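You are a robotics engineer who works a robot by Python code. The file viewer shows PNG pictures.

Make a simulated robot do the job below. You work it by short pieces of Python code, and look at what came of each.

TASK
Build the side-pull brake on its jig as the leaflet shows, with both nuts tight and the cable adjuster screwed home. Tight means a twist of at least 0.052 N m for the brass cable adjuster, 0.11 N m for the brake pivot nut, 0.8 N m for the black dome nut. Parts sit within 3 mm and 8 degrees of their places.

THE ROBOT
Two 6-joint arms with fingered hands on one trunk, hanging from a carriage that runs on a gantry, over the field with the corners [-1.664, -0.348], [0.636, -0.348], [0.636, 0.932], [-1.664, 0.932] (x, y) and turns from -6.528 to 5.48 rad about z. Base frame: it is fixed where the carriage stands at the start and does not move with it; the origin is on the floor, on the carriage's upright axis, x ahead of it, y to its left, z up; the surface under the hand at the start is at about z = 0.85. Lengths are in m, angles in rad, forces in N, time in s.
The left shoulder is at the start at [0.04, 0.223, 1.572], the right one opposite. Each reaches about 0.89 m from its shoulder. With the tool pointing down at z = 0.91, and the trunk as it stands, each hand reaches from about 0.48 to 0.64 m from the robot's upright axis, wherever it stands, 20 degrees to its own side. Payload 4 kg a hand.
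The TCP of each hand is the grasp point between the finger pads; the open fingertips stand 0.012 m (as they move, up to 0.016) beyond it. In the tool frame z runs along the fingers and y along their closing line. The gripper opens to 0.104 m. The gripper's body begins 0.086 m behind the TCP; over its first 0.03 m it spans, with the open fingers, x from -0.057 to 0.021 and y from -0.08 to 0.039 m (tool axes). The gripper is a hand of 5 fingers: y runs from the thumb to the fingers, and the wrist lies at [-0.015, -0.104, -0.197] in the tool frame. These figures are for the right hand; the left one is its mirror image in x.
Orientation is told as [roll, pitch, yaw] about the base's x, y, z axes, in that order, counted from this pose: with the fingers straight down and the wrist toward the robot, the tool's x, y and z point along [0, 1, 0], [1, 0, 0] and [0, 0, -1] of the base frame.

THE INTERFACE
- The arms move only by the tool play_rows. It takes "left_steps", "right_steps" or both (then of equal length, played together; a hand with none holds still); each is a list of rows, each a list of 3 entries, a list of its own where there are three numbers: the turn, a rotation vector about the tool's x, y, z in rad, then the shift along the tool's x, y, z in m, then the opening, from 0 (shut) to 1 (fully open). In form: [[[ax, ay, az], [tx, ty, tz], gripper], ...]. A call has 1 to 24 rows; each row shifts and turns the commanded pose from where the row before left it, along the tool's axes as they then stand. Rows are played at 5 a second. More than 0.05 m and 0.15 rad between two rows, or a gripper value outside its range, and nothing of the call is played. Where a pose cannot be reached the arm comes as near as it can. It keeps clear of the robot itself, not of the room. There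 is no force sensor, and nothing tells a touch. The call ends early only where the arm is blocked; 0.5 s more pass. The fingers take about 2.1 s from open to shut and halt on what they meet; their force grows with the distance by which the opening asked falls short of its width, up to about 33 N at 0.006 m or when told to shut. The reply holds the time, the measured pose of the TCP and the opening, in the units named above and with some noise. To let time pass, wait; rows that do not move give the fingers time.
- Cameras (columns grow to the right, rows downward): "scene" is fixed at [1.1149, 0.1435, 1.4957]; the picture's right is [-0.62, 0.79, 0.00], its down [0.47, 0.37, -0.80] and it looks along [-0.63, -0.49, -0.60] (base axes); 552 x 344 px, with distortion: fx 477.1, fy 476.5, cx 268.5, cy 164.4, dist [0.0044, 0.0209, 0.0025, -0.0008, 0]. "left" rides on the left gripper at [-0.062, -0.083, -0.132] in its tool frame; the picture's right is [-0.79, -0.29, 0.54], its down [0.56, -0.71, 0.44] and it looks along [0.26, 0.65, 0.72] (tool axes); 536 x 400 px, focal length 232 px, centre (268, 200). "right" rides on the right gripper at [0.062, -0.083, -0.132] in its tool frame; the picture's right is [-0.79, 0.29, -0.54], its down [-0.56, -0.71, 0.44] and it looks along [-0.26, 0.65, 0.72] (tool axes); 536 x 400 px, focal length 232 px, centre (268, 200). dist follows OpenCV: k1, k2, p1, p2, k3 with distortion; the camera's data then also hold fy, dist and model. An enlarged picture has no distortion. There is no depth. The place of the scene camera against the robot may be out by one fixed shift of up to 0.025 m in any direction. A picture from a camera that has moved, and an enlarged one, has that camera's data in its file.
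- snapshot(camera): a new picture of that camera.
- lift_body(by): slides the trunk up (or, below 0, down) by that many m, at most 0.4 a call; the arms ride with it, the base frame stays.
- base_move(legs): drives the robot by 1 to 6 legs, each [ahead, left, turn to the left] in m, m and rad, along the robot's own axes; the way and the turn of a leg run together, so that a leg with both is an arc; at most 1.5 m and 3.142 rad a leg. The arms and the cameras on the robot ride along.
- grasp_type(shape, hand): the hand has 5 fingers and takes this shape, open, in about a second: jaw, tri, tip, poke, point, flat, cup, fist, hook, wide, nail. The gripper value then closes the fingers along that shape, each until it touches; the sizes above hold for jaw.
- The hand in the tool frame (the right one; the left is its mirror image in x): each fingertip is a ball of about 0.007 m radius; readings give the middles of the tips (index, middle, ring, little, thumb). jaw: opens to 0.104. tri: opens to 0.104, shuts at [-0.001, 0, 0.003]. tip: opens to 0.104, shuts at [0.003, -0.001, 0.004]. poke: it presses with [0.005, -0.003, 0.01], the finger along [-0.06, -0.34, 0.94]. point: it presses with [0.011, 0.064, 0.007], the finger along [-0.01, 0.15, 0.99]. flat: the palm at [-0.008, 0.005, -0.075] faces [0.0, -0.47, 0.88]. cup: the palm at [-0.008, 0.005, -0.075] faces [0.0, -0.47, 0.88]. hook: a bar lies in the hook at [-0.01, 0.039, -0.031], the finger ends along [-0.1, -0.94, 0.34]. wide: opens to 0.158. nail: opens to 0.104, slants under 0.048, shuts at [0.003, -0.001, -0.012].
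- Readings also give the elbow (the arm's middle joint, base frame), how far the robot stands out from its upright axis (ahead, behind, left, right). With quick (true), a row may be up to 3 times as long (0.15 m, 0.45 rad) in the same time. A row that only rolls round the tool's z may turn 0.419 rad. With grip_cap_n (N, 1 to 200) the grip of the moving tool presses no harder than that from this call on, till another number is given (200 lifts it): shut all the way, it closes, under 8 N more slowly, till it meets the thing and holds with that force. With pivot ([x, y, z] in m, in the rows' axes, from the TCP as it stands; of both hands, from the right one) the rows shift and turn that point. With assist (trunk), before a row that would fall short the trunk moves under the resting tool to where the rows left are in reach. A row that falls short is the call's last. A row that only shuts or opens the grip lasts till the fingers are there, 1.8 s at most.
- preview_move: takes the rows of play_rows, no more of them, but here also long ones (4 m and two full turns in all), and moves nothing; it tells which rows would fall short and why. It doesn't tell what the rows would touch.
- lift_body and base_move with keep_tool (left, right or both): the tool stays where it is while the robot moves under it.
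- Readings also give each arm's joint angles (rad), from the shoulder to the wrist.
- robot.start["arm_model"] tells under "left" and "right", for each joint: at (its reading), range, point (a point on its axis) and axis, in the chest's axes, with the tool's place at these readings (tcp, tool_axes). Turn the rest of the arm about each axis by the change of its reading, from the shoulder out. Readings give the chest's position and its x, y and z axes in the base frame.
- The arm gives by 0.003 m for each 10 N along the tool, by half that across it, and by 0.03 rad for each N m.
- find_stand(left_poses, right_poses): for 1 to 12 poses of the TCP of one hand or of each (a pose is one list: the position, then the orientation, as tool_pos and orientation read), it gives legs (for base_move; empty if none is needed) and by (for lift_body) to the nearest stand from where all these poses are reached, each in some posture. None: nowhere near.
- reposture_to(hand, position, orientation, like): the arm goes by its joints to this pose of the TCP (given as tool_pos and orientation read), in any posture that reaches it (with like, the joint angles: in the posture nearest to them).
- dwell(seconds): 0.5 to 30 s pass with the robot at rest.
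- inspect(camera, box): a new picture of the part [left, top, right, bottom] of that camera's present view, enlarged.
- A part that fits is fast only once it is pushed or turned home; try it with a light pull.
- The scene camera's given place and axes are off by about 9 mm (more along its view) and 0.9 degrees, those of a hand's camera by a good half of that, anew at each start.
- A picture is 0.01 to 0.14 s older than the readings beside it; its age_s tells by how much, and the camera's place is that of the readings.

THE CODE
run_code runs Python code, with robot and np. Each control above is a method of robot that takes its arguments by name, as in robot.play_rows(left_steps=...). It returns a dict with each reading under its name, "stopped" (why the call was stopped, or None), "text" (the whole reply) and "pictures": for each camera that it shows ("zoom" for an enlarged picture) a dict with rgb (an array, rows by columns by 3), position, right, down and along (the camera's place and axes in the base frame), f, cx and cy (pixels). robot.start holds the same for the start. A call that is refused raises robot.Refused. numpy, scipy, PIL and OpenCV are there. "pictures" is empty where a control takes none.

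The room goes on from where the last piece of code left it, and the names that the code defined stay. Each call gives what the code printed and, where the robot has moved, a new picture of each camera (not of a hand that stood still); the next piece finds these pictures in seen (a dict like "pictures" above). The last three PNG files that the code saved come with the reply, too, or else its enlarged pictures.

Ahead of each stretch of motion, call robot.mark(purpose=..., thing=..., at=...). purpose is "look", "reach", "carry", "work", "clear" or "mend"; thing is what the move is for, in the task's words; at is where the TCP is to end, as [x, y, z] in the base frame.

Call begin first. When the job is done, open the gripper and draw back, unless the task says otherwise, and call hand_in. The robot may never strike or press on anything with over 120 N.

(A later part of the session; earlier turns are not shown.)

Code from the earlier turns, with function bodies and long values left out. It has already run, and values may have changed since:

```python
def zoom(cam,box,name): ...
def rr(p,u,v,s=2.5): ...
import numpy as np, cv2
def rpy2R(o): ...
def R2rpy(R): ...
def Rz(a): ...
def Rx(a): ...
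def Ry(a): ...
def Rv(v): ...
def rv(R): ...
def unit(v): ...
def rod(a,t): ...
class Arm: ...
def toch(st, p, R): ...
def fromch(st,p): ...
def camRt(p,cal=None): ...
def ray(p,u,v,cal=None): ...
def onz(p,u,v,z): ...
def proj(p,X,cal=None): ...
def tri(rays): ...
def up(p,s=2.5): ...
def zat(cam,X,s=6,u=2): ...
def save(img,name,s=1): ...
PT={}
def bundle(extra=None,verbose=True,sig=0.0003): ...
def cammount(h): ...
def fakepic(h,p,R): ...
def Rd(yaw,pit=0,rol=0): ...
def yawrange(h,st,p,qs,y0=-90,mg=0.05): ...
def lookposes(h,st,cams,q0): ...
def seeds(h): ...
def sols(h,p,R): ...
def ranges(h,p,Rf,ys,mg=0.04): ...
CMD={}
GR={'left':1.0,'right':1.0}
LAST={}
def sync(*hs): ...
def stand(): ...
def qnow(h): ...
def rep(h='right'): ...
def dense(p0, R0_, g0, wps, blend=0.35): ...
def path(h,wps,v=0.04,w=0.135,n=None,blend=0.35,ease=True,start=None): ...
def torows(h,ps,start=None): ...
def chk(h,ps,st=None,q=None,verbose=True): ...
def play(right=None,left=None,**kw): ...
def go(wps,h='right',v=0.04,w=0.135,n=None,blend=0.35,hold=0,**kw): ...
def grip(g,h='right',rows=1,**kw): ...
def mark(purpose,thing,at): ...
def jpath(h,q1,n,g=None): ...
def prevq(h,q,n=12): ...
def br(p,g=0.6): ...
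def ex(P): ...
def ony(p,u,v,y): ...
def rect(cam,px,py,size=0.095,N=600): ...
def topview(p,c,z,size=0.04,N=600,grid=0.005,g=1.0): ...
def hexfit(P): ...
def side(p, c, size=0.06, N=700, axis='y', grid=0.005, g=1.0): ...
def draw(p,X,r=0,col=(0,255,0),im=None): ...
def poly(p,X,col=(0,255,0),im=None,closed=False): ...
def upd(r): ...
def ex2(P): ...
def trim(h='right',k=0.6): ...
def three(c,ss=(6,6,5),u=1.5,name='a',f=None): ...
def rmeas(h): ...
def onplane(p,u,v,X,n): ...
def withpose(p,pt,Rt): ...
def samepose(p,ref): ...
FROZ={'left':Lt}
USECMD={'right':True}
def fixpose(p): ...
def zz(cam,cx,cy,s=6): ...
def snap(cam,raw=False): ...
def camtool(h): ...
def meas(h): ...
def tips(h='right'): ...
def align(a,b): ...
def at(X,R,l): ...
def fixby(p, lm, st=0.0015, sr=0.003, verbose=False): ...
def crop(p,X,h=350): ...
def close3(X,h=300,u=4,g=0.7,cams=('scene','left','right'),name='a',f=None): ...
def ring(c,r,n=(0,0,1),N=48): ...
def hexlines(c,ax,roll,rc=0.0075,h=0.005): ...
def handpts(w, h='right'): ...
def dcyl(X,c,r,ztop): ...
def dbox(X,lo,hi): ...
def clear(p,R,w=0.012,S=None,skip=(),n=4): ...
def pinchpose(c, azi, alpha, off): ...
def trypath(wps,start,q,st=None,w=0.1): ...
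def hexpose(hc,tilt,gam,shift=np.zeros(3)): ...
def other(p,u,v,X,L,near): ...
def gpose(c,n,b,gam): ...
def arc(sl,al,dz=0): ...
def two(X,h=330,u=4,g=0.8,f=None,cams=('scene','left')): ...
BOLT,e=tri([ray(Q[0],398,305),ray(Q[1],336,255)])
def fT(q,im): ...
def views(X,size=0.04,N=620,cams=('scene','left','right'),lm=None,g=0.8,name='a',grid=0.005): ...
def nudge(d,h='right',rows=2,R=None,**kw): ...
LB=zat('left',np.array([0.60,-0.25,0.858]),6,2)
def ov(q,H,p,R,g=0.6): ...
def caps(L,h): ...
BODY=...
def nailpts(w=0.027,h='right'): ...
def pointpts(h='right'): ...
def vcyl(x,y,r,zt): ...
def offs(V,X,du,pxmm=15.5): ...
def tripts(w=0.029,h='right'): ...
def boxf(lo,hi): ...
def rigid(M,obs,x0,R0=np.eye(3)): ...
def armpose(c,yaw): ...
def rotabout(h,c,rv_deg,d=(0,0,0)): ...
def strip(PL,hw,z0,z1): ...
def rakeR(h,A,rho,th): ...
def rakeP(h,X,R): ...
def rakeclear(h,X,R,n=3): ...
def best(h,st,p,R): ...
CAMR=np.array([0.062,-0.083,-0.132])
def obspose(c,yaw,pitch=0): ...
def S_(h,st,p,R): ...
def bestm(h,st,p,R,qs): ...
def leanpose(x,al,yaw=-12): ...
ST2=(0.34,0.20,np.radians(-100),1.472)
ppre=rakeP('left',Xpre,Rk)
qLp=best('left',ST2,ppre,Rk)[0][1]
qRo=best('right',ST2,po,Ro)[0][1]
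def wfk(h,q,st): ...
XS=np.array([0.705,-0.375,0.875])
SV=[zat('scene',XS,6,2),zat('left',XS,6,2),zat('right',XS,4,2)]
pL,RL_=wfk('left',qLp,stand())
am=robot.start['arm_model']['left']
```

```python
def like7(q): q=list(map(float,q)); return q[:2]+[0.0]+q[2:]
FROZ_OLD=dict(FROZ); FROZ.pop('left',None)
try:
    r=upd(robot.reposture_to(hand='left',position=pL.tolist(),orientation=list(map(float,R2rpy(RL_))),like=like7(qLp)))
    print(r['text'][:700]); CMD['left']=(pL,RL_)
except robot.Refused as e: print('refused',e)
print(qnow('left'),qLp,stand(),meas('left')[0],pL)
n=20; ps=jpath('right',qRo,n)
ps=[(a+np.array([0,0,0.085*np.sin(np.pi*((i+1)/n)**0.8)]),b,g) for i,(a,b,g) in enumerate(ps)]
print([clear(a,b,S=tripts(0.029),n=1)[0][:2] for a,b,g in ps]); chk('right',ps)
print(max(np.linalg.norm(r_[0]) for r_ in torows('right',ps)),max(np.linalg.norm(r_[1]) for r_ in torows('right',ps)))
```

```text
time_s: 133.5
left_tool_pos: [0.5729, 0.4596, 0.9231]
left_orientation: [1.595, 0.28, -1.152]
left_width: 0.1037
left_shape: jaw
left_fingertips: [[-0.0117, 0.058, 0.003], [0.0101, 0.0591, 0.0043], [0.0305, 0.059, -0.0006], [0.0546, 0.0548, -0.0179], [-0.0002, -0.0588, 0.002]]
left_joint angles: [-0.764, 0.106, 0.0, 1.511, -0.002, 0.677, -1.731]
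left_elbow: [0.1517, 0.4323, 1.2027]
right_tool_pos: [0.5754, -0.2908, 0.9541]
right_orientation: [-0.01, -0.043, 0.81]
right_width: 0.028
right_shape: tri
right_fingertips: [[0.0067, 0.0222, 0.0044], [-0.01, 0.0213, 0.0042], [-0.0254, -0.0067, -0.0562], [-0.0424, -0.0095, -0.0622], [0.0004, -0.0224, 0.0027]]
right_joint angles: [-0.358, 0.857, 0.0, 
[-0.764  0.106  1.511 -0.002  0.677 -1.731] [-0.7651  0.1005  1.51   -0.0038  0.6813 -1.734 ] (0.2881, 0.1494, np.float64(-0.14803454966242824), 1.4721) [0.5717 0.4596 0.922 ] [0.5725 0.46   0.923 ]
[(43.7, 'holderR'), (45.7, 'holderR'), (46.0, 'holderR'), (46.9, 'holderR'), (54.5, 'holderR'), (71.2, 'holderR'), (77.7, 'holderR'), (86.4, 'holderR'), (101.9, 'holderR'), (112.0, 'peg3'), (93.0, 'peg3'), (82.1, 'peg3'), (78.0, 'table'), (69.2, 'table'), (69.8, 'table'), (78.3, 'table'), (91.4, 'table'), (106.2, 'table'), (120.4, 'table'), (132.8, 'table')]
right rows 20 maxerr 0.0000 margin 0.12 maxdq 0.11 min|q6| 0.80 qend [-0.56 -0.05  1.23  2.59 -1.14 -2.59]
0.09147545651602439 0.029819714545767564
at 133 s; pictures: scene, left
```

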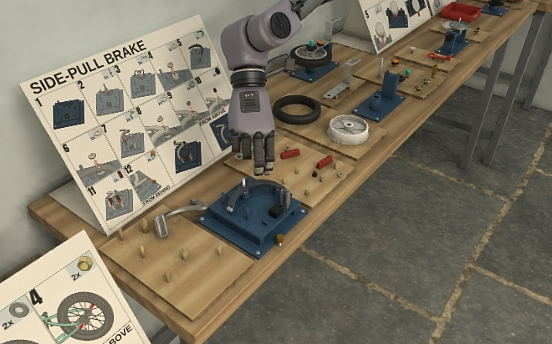

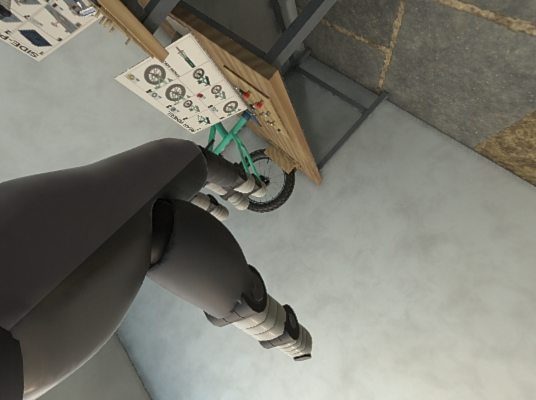

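```python
mark('clear','dark brake arm',ps[-1][0])
r=play(right=ps)
mark('reach','washer under the jig plate',ppre)
r=upd(robot.grasp_type(shape='point',hand='left')); GR['left']=1.0; print(LAST['left_fingertips'])
s0=stand(); D=Rz(-s0[2])[:2,:2]@(np.array(ST2[:2])-s0[:2]); dl=ST2[2]-s0[2]
Vm=np.array([[np.sin(dl)/dl,-(1-np.cos(dl))/dl],[(1-np.cos(dl))/dl,np.sin(dl)/dl]]); al=np.linalg.solve(Vm,D); print(al,dl)
def ride(s_old):
    s_new=stand()
    for h in CMD:
        pc,Rc=toch(s_old,*CMD[h]); CMD[h]=(fromch(s_new,pc),Rz(s_new[2])@Rc)
r=upd(robot.base_move(legs=[[float(al[0]),float(al[1]),float(dl)]])); ride(s0)
print(stand(),ST2)
for h in CMD: print(h,CMD[h][0],meas(h)[0],np.degrees(rv(CMD[h][1].T@meas(h)[1])))
```

```text
right t=138.6 pos [0.495  0.0954 0.894 ] rpy [ 30.5 -60.   -5.9] w 0.0283 err mm [-2.2 -1.4 -0.4] deg [ 0.23 -0.03  0.02] q [-0.56 -0.05  1.22  2.59 -1.15 -2.59] zc 1.4721
[[-0.0118, 0.0643, -0.0015], [0.0105, -0.0084, -0.0518], [0.026, -0.0098, -0.057], [0.0415, -0.0124, -0.0611], [-0.0201, 0.033, -0.0275]]
[-0.012   0.0799] -1.5972947023319013
(0.3407, 0.1968, np.float64(-1.7707217394578858), 1.4724) (0.34, 0.2, np.float64(-1.7453292519943295), 1.472)
left [ 0.6362 -0.1034  0.9233] [ 0.6357 -0.1026  0.9209] [-0.1486 -0.0266  0.0435]
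right [ 0.2773 -0.0093  0.8946] [ 0.2775 -0.0086  0.8951] [-0.1254  0.2592  0.1618]
at 145 s; pictures: scene, right, left
```

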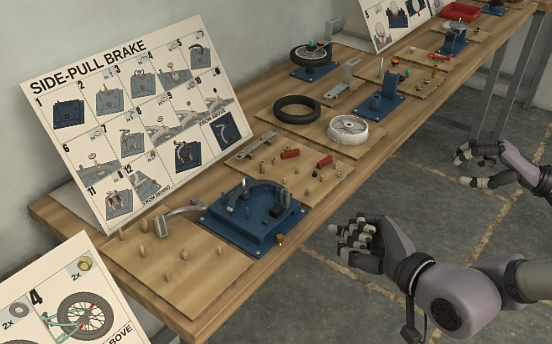

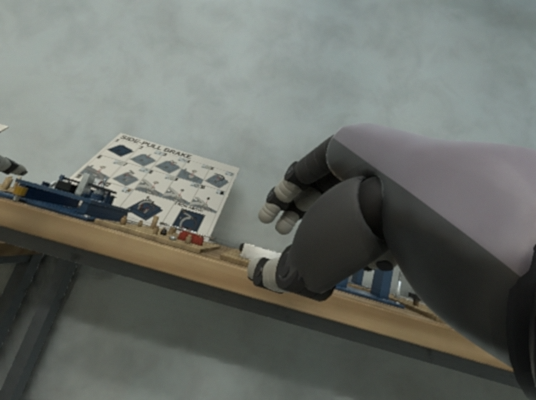

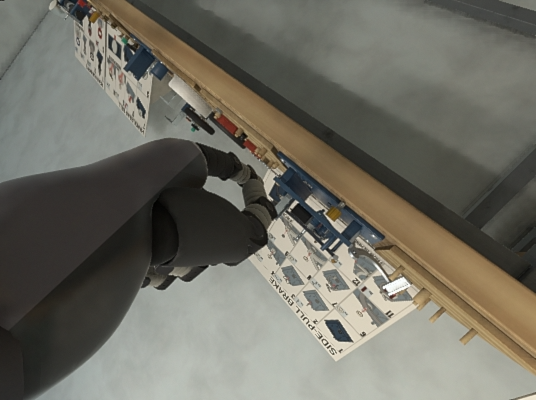

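```python
p,R=meas('left'); X=p+R@np.array([0,0.02,-0.04])
Sp=zat('scene',X,5,2); Lp=zat('left',p+R@np.array([-0.01,0.03,-0.03]),3,2); Rp_=zat('right',np.array([0.60,-0.19,0.885]),5,2)
save(br(Sp,0.6),'a'); save(br(Lp,0.55),'b'); save(br(Rp_,0.6),'c')
```

```text
at 145 s; pictures: a.png, b.png, c.png
```

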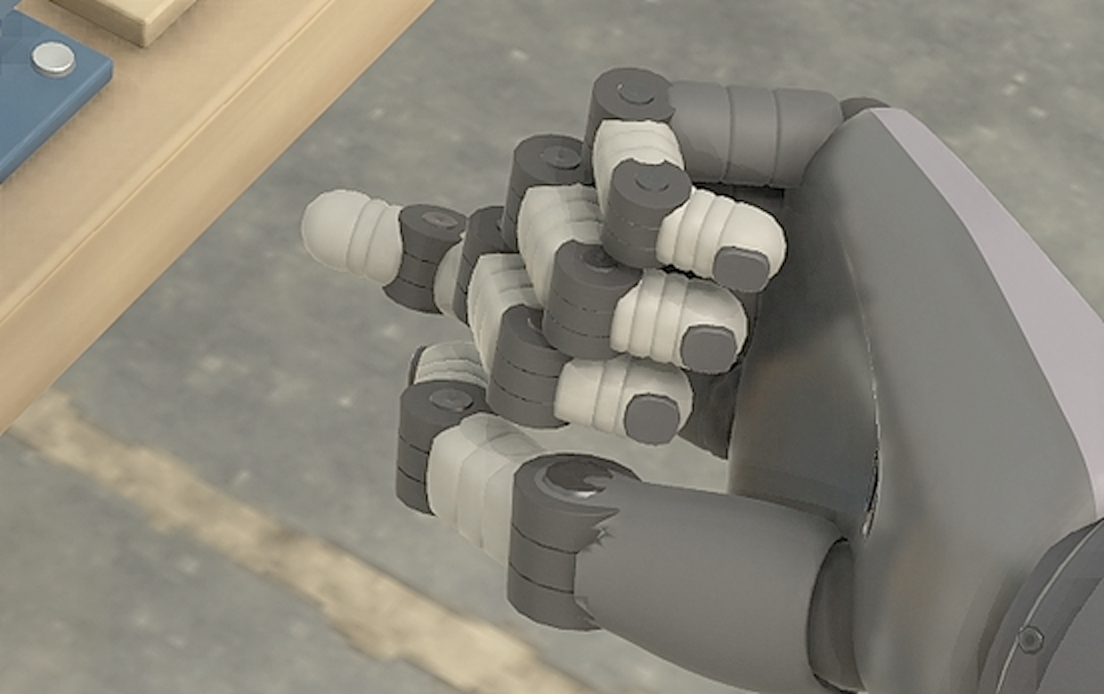

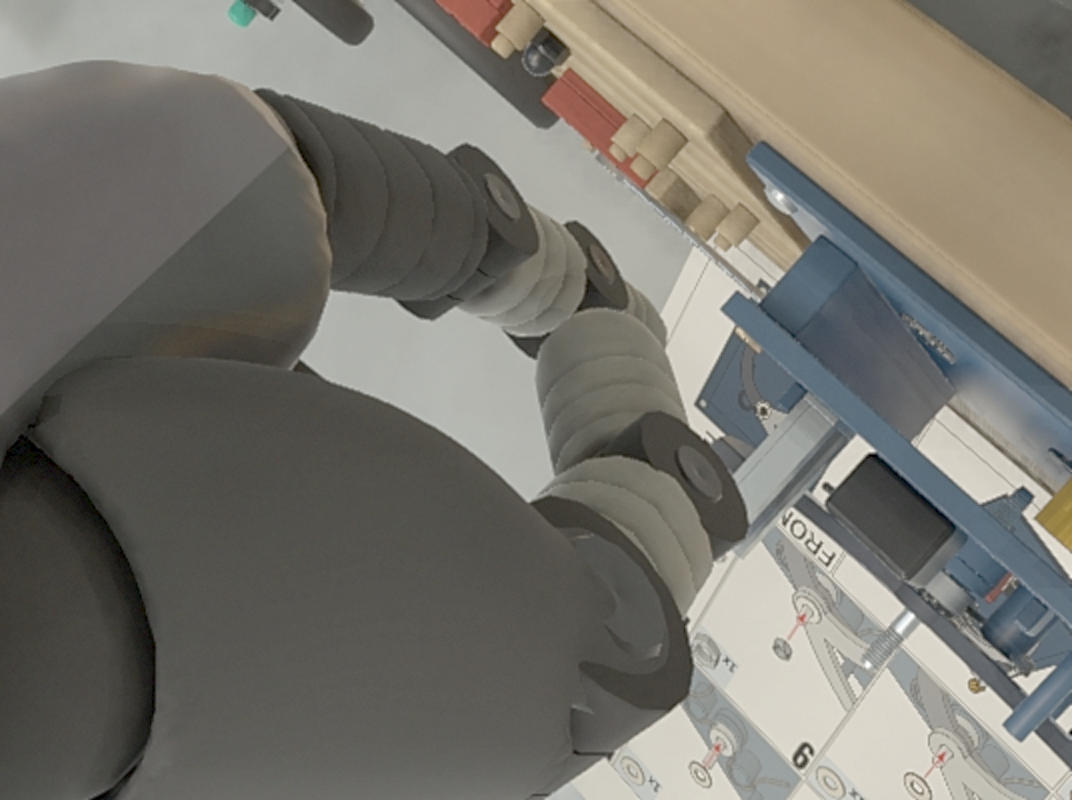

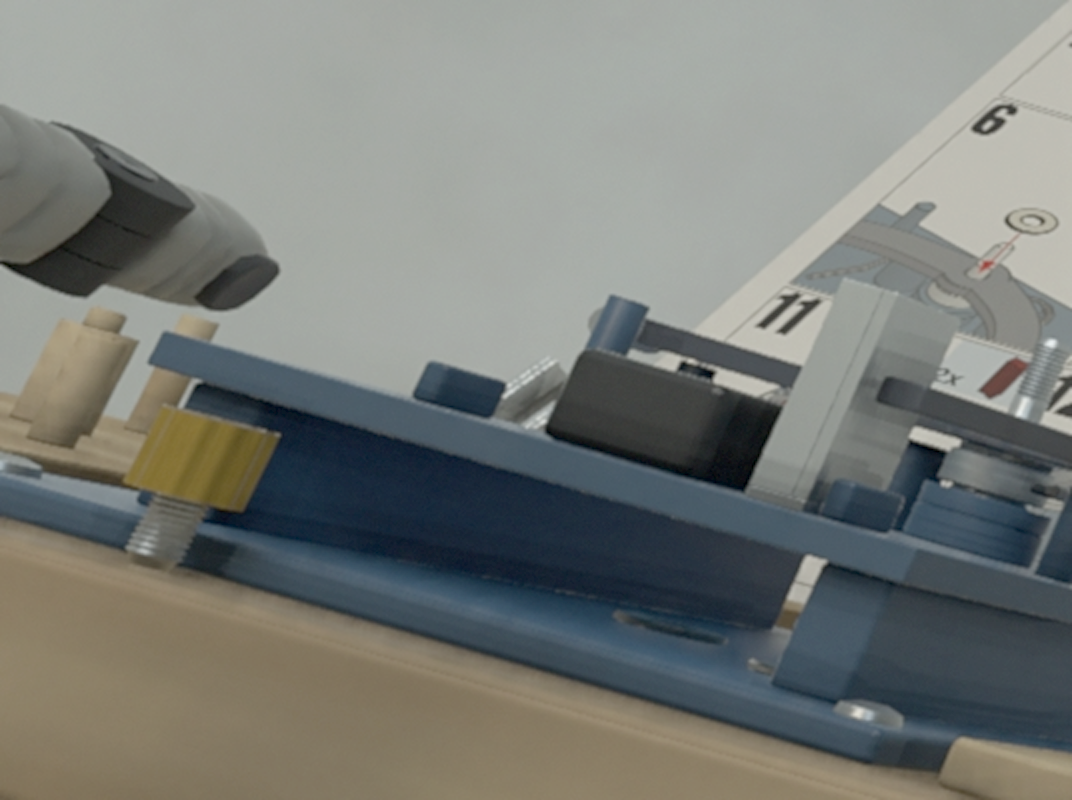

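```python
r=upd(robot.grasp_type(shape='nail',hand='left')); GR['left']=1.0; print(LAST['left_fingertips'])
p,R=meas('left'); X=p+R@np.array([0,-0.045,-0.045])
Sp=zat('scene',X,6,2); Lp=zat('left',p+R@np.array([0,-0.055,-0.02]),2.5,2)
save(br(Sp,0.6),'a'); save(br(Lp,0.55),'b')
```

```text
[[-0.0108, 0.0574, 0.0033], [0.0107, -0.0039, -0.0481], [0.0259, -0.0073, -0.0549], [0.042, -0.0096, -0.0636], [-0.0019, -0.0528, 0.0028]]
at 146 s; pictures: scene, left, a.png, b.png
```

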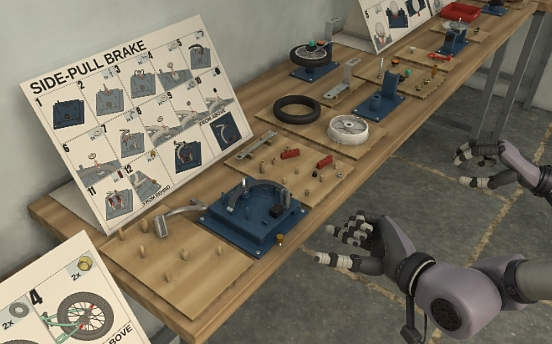

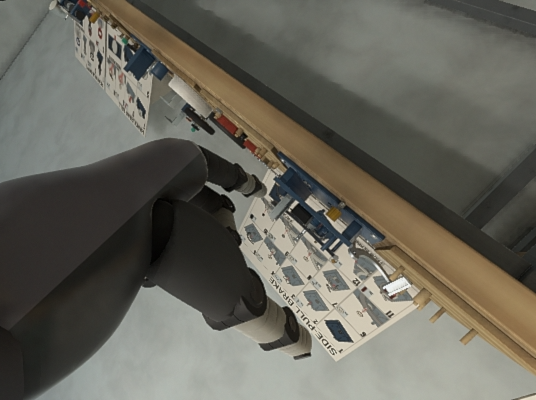

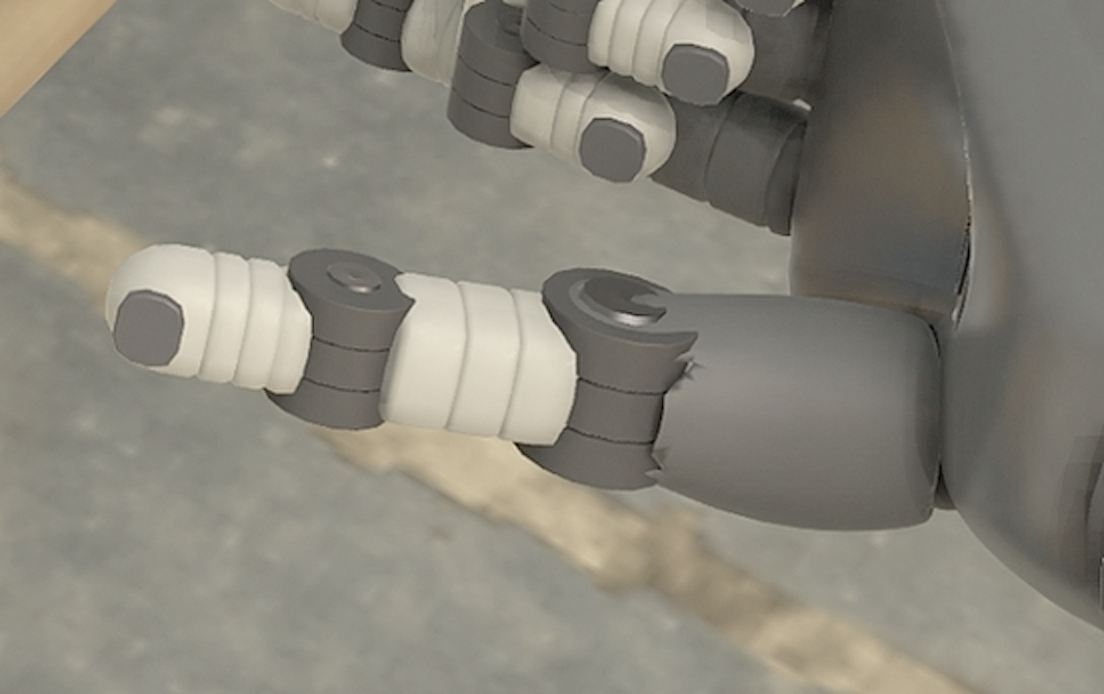

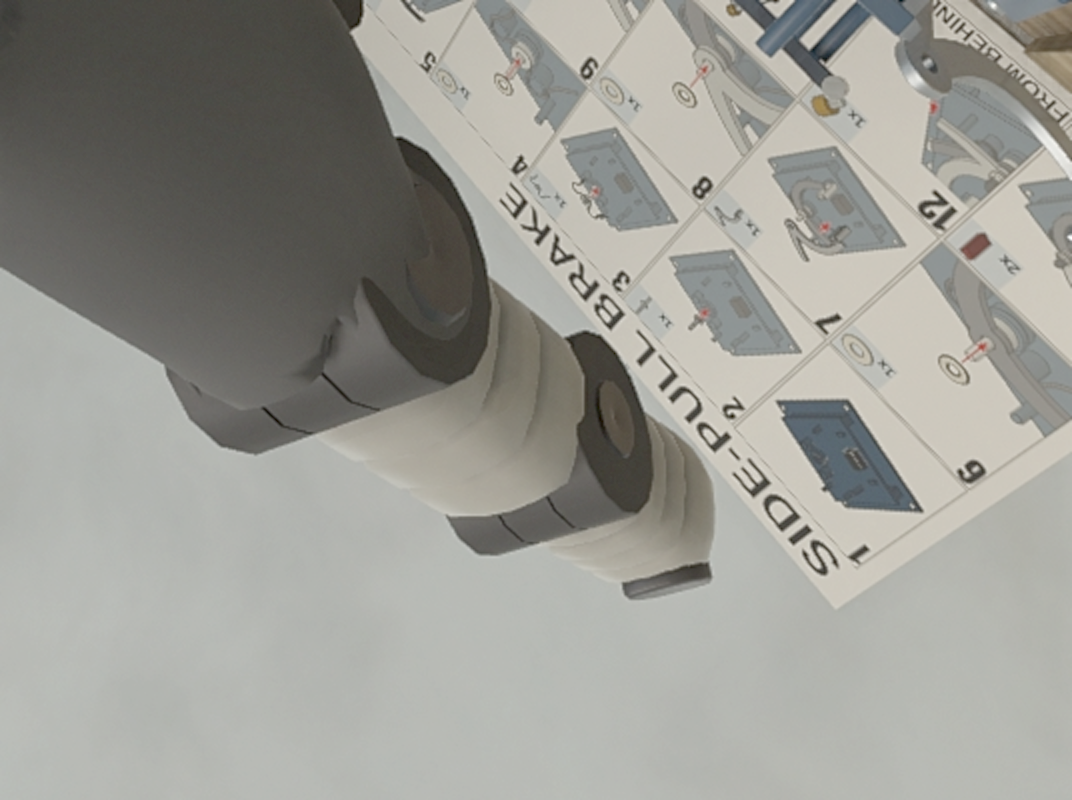

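```python
for nm,a,b,c in [('IP',(317,403),(615,417),(335,340)),('MCP',(593,454),(441,255),(605,378))]:
    X,e=tri([ray(Sp,*a),ray(Lp,*b)]); xt=R.T@(X-p); print(nm,'index-side disc',(xt*1000).round(1),(e*1000).round(1))
    for hl in (0.009,0.011):
        C=onplane(Sp,*c,X+R[:,0]*hl,R[:,0]); print('   centre',(R.T@(C-p)*1000).round(1))
for xx in (0,-0.002):
  print('tip',(R.T@(onplane(Sp,172,308,p+R[:,0]*xx,R[:,0])-p)*1000).round(1),'meta end',(R.T@(onplane(Sp,935,420,p+R[:,0]*xx,R[:,0])-p)*1000).round(1))
```

```text
IP index-side disc [ -9.6 -54.3 -18.2] [0.7 0.7]
   centre [ -0.6 -54.4 -18.6]
   centre [  1.4 -57.6 -18.8]
MCP index-side disc [-14.2 -44.9 -52. ] [0.7 0.7]
   centre [ -5.2 -40.1 -51.9]
   centre [ -3.2 -43.3 -51.9]
tip [  0.  -57.5   1.9] meta end [ -0.  -39.  -92.5]
tip [ -2.  -54.3   2.2] meta end [ -2.  -35.7 -92.7]
at 146 s; pictures: none, as the robot has not moved
```

```python
TT=np.array([0,-0.0588,0.0023]); TU=unit([0.055,-0.262,0.963])
def jawpts(h='left'):
    L=[((0,-58.8,2.3),(0.6,-54.4,-18.6),8,8.3,5),((0.6,-54.4,-18.6),(2.6,-46.5,-43),9,9.5,6),((3.2,-44,-52),(3,-41,-68),11.5,14,4),((3,-41,-68),(2,-36,-95),14,16,4)]
    for t,m in (((11,58,3),(11,30,-83)),((-10,59,4),(-10,34,-83)),((-31,59,0),(-31,29,-83)),((-55,55,-18),(-50,22,-85))):
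        t=np.array(t,float);m=np.array(m,float);pp=(t+m)/2+[0,7,-2]; L+=[(t,pp,7,9,5),(pp,m,9,11,5)]
    L+=[((10,20,-92),(6,-30,-108),14,18,4)]
    return caps(L+BODY,h)
def thumbR(A,sg,th,flip=False):
    A,sg,th=np.radians([A,sg,th]); u=np.array([np.cos(A)*np.cos(th),np.sin(A)*np.cos(th),-np.sin(th)])
    Lf=np.array([-np.sin(A),np.cos(A),0]); upv=np.cross(u,Lf); s=-np.cos(sg)*Lf+np.sin(sg)*upv
    st_=unit(np.array([0,1.,0])-TU*TU[1])
    return np.c_[u,s,np.cross(u,s)]@np.c_[TU,st_,np.cross(TU,st_)].T
def thumbP(X,R): return np.asarray(X)-R@TT
JS=jawpts()
def tclear(X,R,n=5):
    p=thumbP(X,R); a=clear(p,R,S=JS,skip=('base',),n=n); b=[x for x in clear(p,R,S=JS[4:],n=40) if x[1]=='base']
    return sorted(a+b)[:n]
for A in (-90,-84,-78,-70):
    for sg in (10,14,18):
        R=thumbR(A,sg,1.5); print(A,sg,tclear([0.619,-0.256,0.8665],R),tclear([0.573,-0.207,0.8665],R,3))
R=thumbR(-80,14,1.5); print(R[:,0],[(round(float(m),2),q.round(2).tolist()) for m,q in best('left',stand(),thumbP([0.619,-0.256,0.8665],R),R)],[(round(float(m),2),q.round(2).tolist()) for m,q in best('left',stand(),thumbP([0.573,-0.19,0.8665],R),R)])
print('cam',thumbP([0.619,-0.256,0.8665],R)+R@(CAMR*[-1,1,1]))
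```

```text
-90 10 [(-1.6, 'peg1', 19), (-0.5, 'base', 7), (-0.3, 'adj', 13), (0.4, 'plate', 9), (3.3, 'block', 7)] [(3.4, 'rails', 0), (4.1, 'plate', 0), (8.3, 'table', 7)]
-90 14 [(-0.5, 'base', 7), (-0.3, 'adj', 13), (0.5, 'plate', 9), (3.3, 'block', 7), (5.1, 'table', 14)] [(3.4, 'rails', 0), (4.1, 'plate', 0), (8.3, 'table', 7)]
-90 18 [(-0.5, 'base', 7), (-0.3, 'adj', 13), (0.5, 'plate', 9), (3.4, 'block', 7), (5.0, 'table', 14)] [(3.4, 'rails', 0), (4.1, 'plate', 0), (8.2, 'table', 7)]
-84 10 [(-2.0, 'peg1', 20), (-0.5, 'base', 7), (0.4, 'plate', 9), (3.3, 'block', 7), (5.2, 'table', 14)] [(3.4, 'rails', 0), (4.1, 'plate', 0), (8.3, 'table', 7)]
-84 14 [(-0.5, 'base', 7), (0.5, 'plate', 9), (3.3, 'block', 7), (4.9, 'peg1', 20), (5.1, 'table', 14)] [(3.4, 'rails', 0), (4.1, 'plate', 0), (8.3, 'table', 7)]
-84 18 [(-0.5, 'base', 7), (0.5, 'plate', 9), (3.4, 'block', 7), (5.0, 'table', 14), (6.5, 'adj', 13)] [(3.4, 'rails', 0), (4.1, 'plate', 0), (8.2, 'table', 7)]
-78 10 [(-2.7, 'peg1', 21), (-0.6, 'base', 7), (0.4, 'plate', 9), (3.3, 'block', 7), (5.2, 'table', 14)] [(3.4, 'rails', 0), (4.1, 'plate', 0), (8.3, 'table', 7)]
-78 14 [(-0.6, 'base', 7), (0.5, 'plate', 9), (3.3, 'block', 8), (4.1, 'peg1', 21), (5.1, 'table', 14)] [(3.4, 'rails', 0), (4.1, 'plate', 0), (8.3, 'table', 7)]
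-78 18 [(-0.6, 'base', 7), (0.5, 'plate', 9), (3.3, 'block', 8), (5.0, 'table', 14), (11.3, 'peg1', 21)] [(3.4, 'rails', 0), (4.1, 'plate', 0), (8.2, 'table', 7)]
-70 10 [(-4.2, 'peg1', 22), (-0.6, 'base', 7), (0.3, 'plate', 10), (3.1, 'block', 8), (5.2, 'table', 14)] [(3.4, 'rails', 0), (4.1, 'plate', 0), (7.2, 'peg2', 19)]
-70 14 [(-0.6, 'base', 7), (0.3, 'plate', 10), (2.8, 'peg1', 22), (3.2, 'block', 8), (5.1, 'table', 14)] [(3.4, 'rails', 0), (4.1, 'plate', 0), (8.3, 'table', 7)]
-70 18 [(-0.6, 'base', 7), (0.3, 'plate', 10), (3.2, 'block', 8), (5.0, 'table', 14), (9.7, 'peg1', 22)] [(3.4, 'rails', 0), (4.1, 'plate', 0), (8.2, 'table', 7)]
[ 0.2375 -0.0398  0.9706] [(0.36, [-0.08, 0.19, 0.57, -0.48, 1.36, -0.98])] [(0.27, [-0.28, 0.1, 0.81, -0.5, 1.28, -1.04])]
cam [ 0.6406 -0.122   0.8028]
at 146 s; pictures: none, as the robot has not moved
```

```python
RO=zat('right',np.array([0.605,-0.245,0.885]),6,2)
ks=['topFL','topFR','topBR','rivFR','rivFL','adjtop','pinC','pinD','peg1','brdFL']
im=draw(RO,np.array([PT[k] for k in ks]+[BOLT]),im=br(RO,0.6).copy()); save(im,'a')
print({k:proj(RO,PT[k]).round() for k in ks},proj(RO,BOLT))
```

```text
{'topFL': array([-163.,  216.]), 'topFR': array([748., 487.]), 'topBR': array([1247.,  615.]), 'rivFR': array([695., 677.]), 'rivFL': array([-350.,  368.]), 'adjtop': array([-93., 326.]), 'pinC': array([409., 183.]), 'pinD': array([967., 399.]), 'peg1': array([1155.,  688.]), 'brdFL': array([792., 718.])} [925.4766 237.0231]
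at 146 s; pictures: a.png
```

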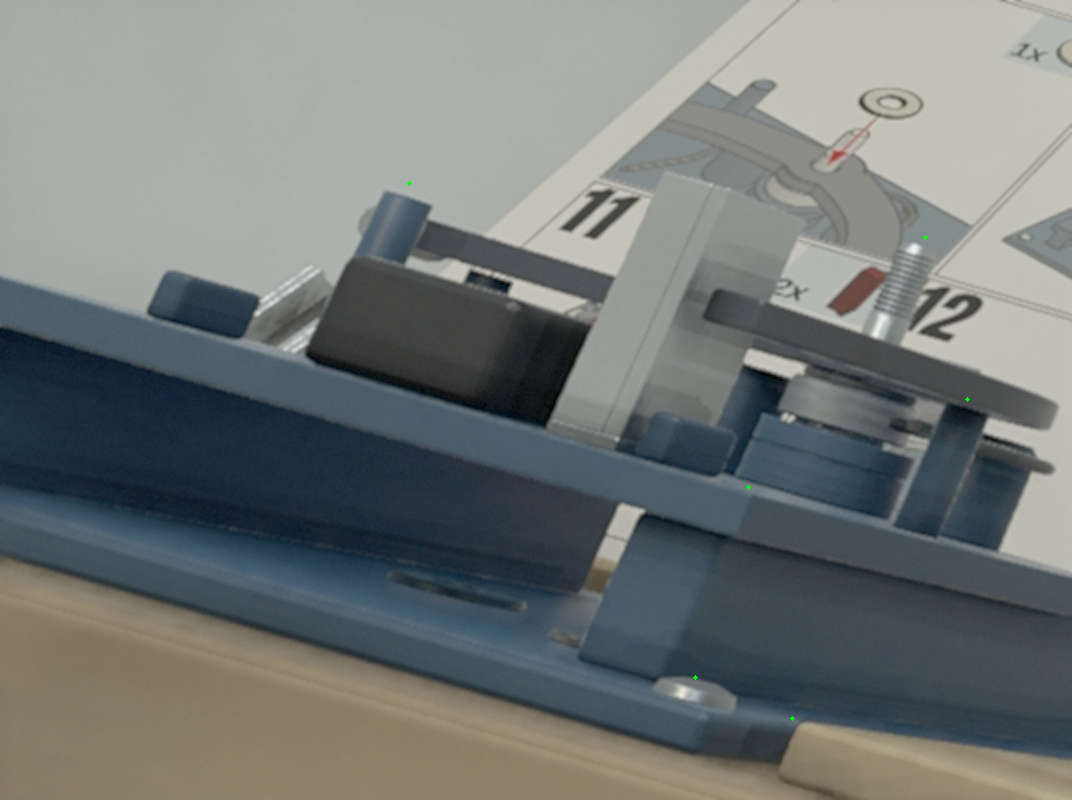

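```python
def conv(a,b,u,v): return (b['cx']+(u-a['cx'])*b['f']/a['f'], b['cy']+(v-a['cy'])*b['f']/a['f'])
PT['BOLT']=np.array([0.6056,-0.3057,0.9274])
lm=[(752,497,'topFR'),(697,684,'rivFR'),(800,725,'brdFL'),(408,197,'pinC'),(917,245,'BOLT'),(965,407,'pinD')]+[conv(Rp_,RO,u,v)+(k,) for u,v,k in [(165,332,'topFL'),(222,417,'adjtop'),(15,462,'rivFL')]]
ROf=fixby(RO,lm,st=0.003,sr=0.005,verbose=True); FROZ['right']=ROf; print(USECMD)
print(tri([ray(ROf,457,587),ray(LB,319,423)]))
save(side(ROf,np.array([0.619,-0.259,0.8675]),0.08,1200,'v',grid=0.005,g=0.6),'a')
```

```text
fix [ 0.0047 -0.0073 -0.0024 -0.0032  0.0076  0.0011] [-0.2 -0.1  0.5 -0.1 -0.4 -0.2  0.4  0.1  0.3  0.2 -0.1 -0.  -0.3  0.   0.2  0.7 -0.5 -0.7]
{'right': True}
(array([ 0.6191, -0.2626,  0.8574]), array([0.0005, 0.0005]))
at 146 s; pictures: a.png
```

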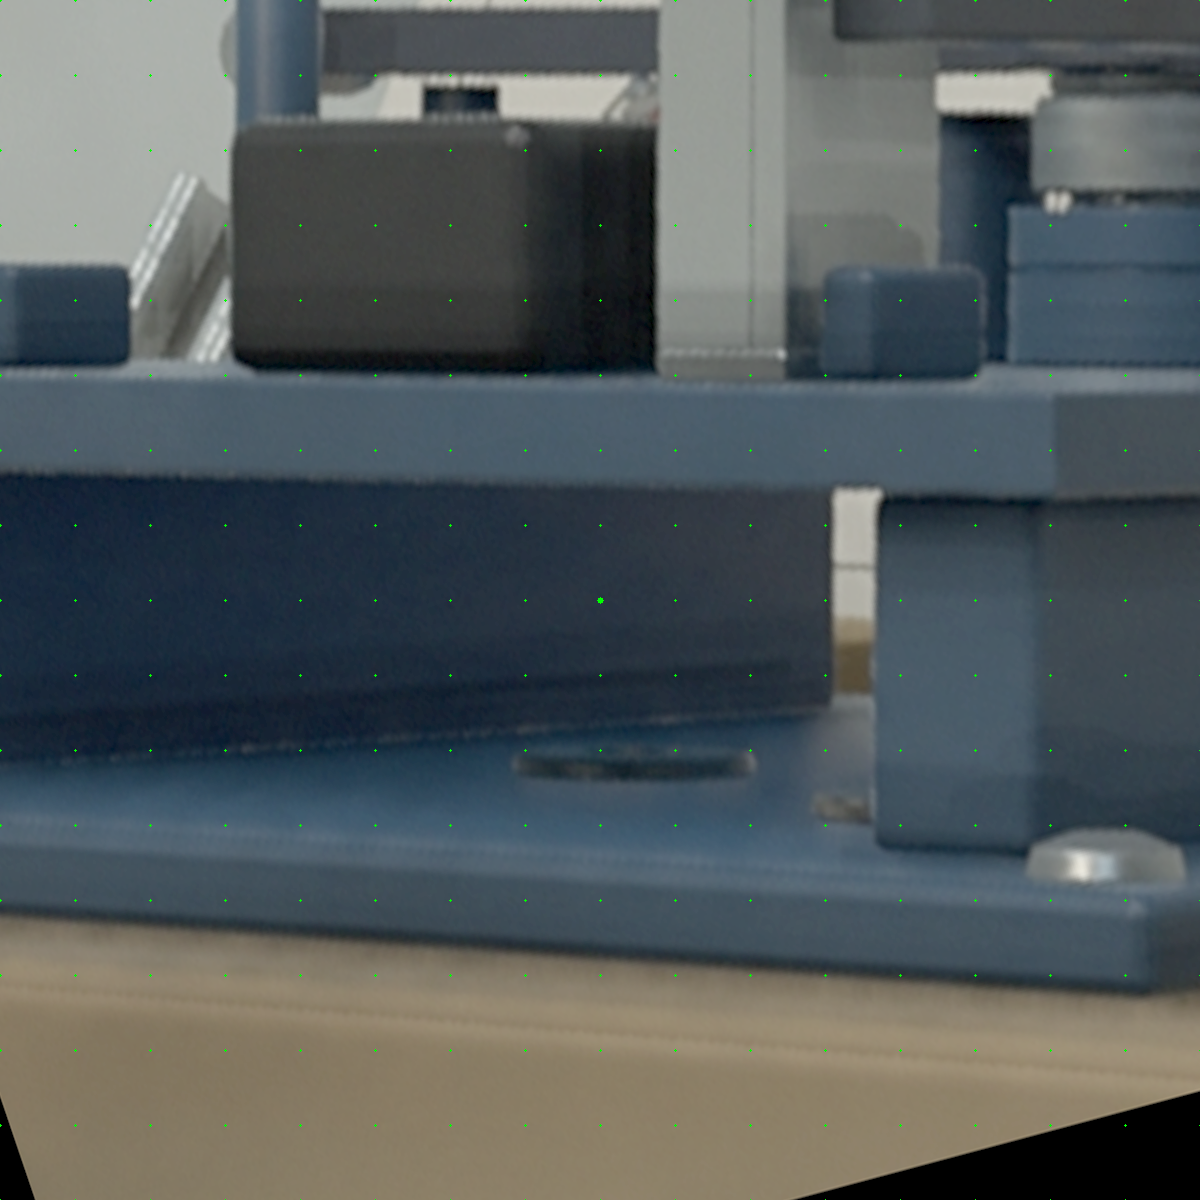

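```python
USECMD['right']=True
RT=thumbR(-82,14,0.5); uT=RT@TU
XC=np.array([0.6175,-0.258,0.8670]); X0=XC-uT*0.061+[0,0,0.0015]
p,R=CMD['left']; print('thumb now',p+R@TT,X0)
wps=[(thumbP(X0-uT*0.05+[0,0,0.02],RT),RT,1.0),(thumbP(X0-uT*0.015+[0,0,0.002],RT),RT,1.0),(thumbP(X0,RT),RT,1.0)]
ps=path('left',wps,v=0.025,w=0.1); chk('left',ps); print([clear(a,b,S=JS,n=1)[0] for a,b,g in ps])
```

```text
thumb now [ 0.6897 -0.085   0.9395] [ 0.609  -0.1976  0.869 ]
left rows 11 maxerr 0.0000 margin 0.28 maxdq 0.13 min|q6| 0.71 qend [-0.24  0.17  0.72 -0.49  1.38 -1.01]
[(60.9, 'table', 19), (60.5, 'table', 19), (60.5, 'table', 19), (60.7, 'table', 19), (61.1, 'table', 19), (55.9, 'adj', 0), (49.0, 'adj', 0), (35.4, 'table', 0), (17.9, 'table', 0), (9.0, 'base', 0), (4.6, 'base', 0)]
at 146 s; pictures: none, as the robot has not moved
```

```python
mark('reach','washer under the jig plate',thumbP(XC,RT))
r=upd(robot.grasp_type(shape='jaw',hand='left')); GR['left']=1.0
X1=X0-uT*0.002+[0,0,0.003]
wps=[(thumbP(X0-uT*0.05+[0,0,0.02],RT),RT,1.0),(thumbP(X1-uT*0.015+[0,0,0.002],RT),RT,1.0),(thumbP(X1,RT),RT,1.0)]
r=go(wps,h='left',v=0.025,w=0.1,hold=1)
print(LAST['left_fingertips'])
Xv=X1-uT*0.015
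P=[zat('scene',Xv,6,2),zat('right',Xv,6,2)]
save(br(P[0],0.7),'a'); save(side(P[1],Xv,0.10,1200,'v',grid=0.005,g=0.6),'b')
```

```text
left t=149.4 pos [ 0.5513 -0.1859  0.8835] rpy [ 90.  -13.7 172.3] w 0.0974 err mm [-1.1 -0.1 -2.4] deg [-0.    0.02 -0.16] q [-0.25  0.17  0.73 -0.49  1.37 -1.  ] zc 1.4724
[[-0.0115, 0.0568, 0.0035], [0.01, 0.058, 0.0041], [0.031, 0.0592, 0.0011], [0.0542, 0.0526, -0.0172], [-0.0004, -0.0591, 0.0009]]
at 152 s; pictures: scene, left, a.png, b.png
```

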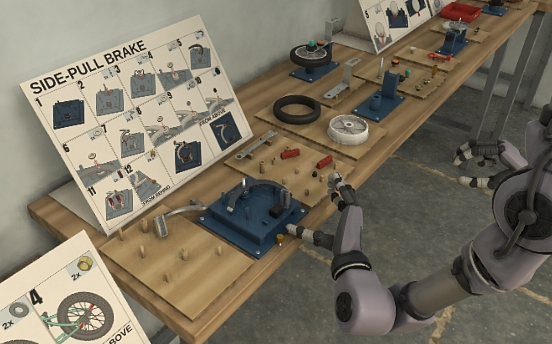

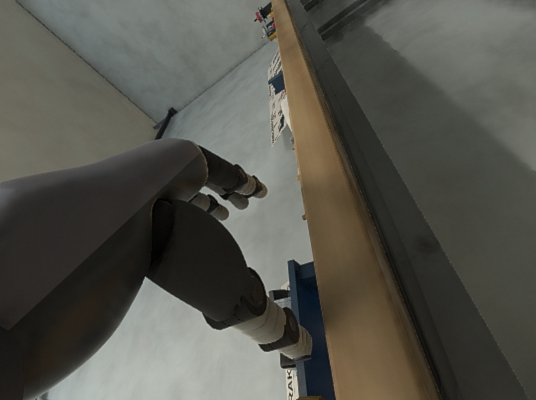

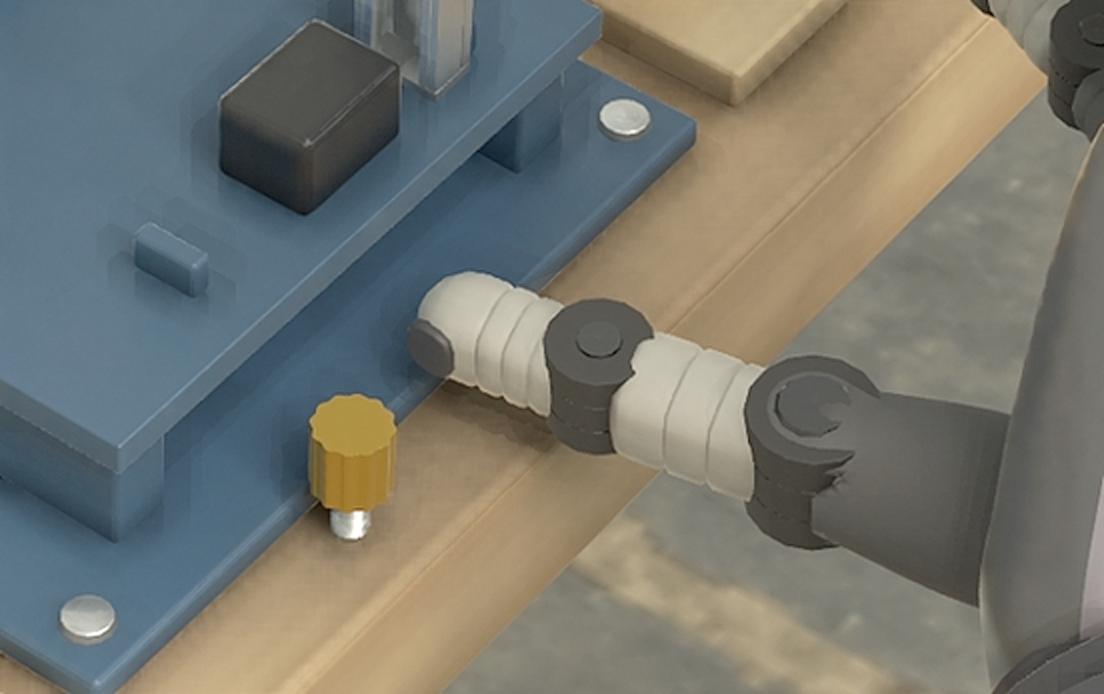

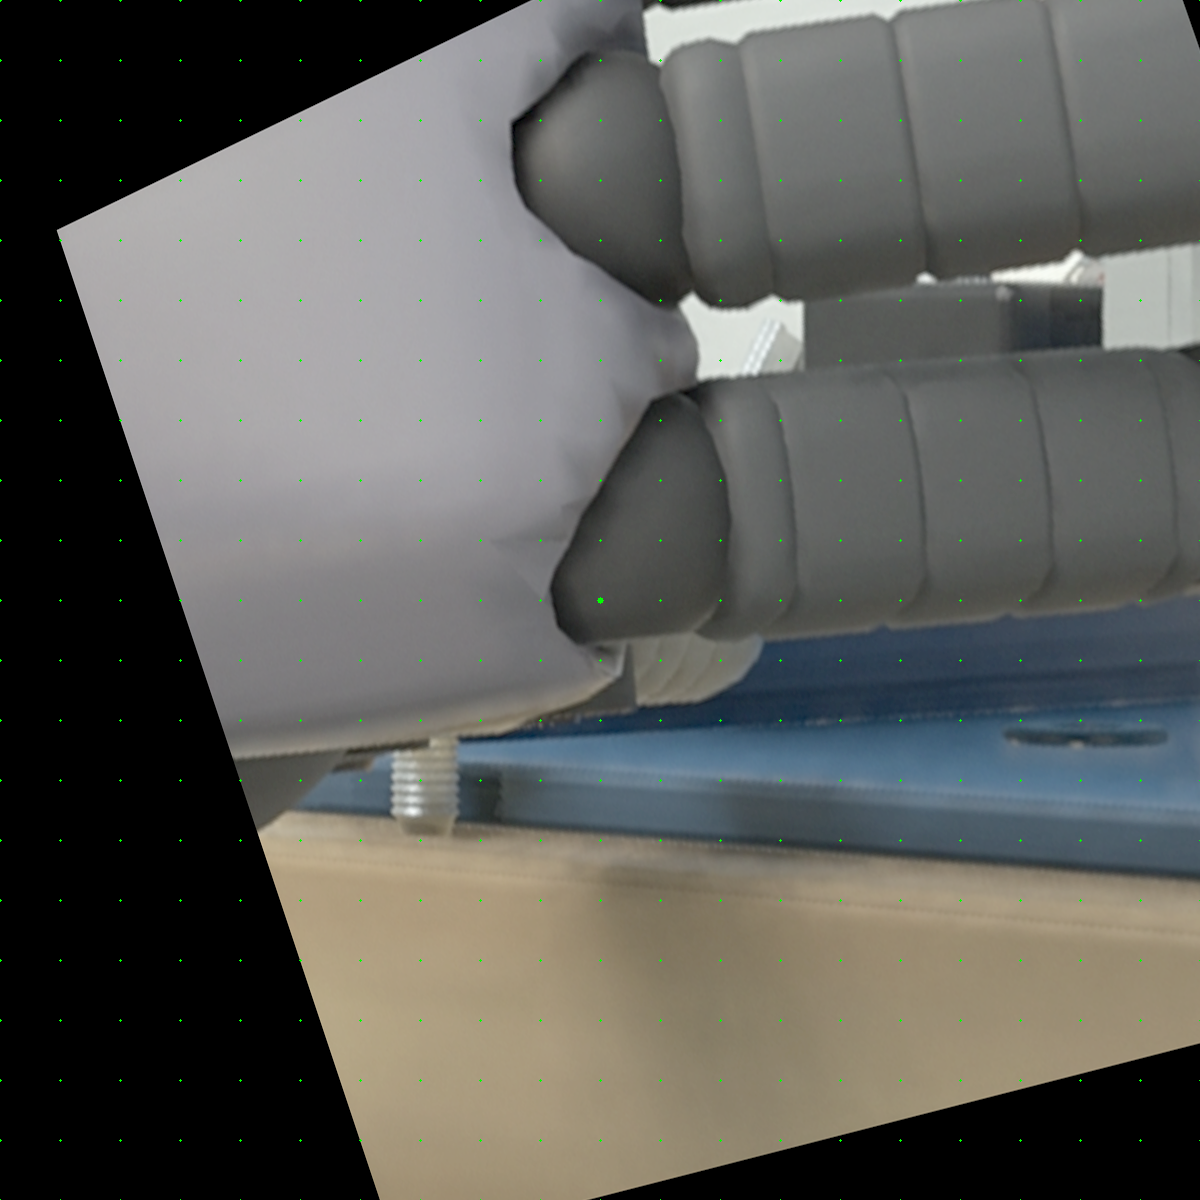

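```python
p,R=meas('left'); W=p+R@np.array(LAST['left_fingertips'][4]); print(W, onz(P[0],468,322,0.856+0.0144))
p,R=CMD['left']; uh=unit(uT*[1,1,0])
r=play(left=[(p+uh*a+[0,0,-b],R,1.0) for a,b in ((0.002,0.0025),(0.008,0.0038),(0.018,0.0038),(0.025,0.0038))])
Xv=X1+uT*0.02
def look2(Xv,sz=0.10):
    P=[zat('scene',Xv-uT*0.02,6,2),zat('right',Xv,6,2),zat('left',Xv-uT*0.015,3,2)]
    save(br(P[0],0.7),'a'); save(side(P[1],Xv,sz,1200,'v',grid=0.005,g=0.6),'b'); save(br(P[2],0.6),'c'); return P
P=look2(Xv)
```

```text
[ 0.608  -0.1945  0.8692] [ 0.6086 -0.1949  0.8704]
left t=155.2 pos [ 0.5542 -0.2097  0.8797] rpy [ 90.  -13.6 172.4] w 0.0974 err mm [-1.7  0.9 -2.4] deg [ 0.02  0.01 -0.11] q [-0.17  0.18  0.64 -0.5   1.4  -1.  ] zc 1.4724
at 158 s; pictures: scene, left, a.png, b.png, c.png
```

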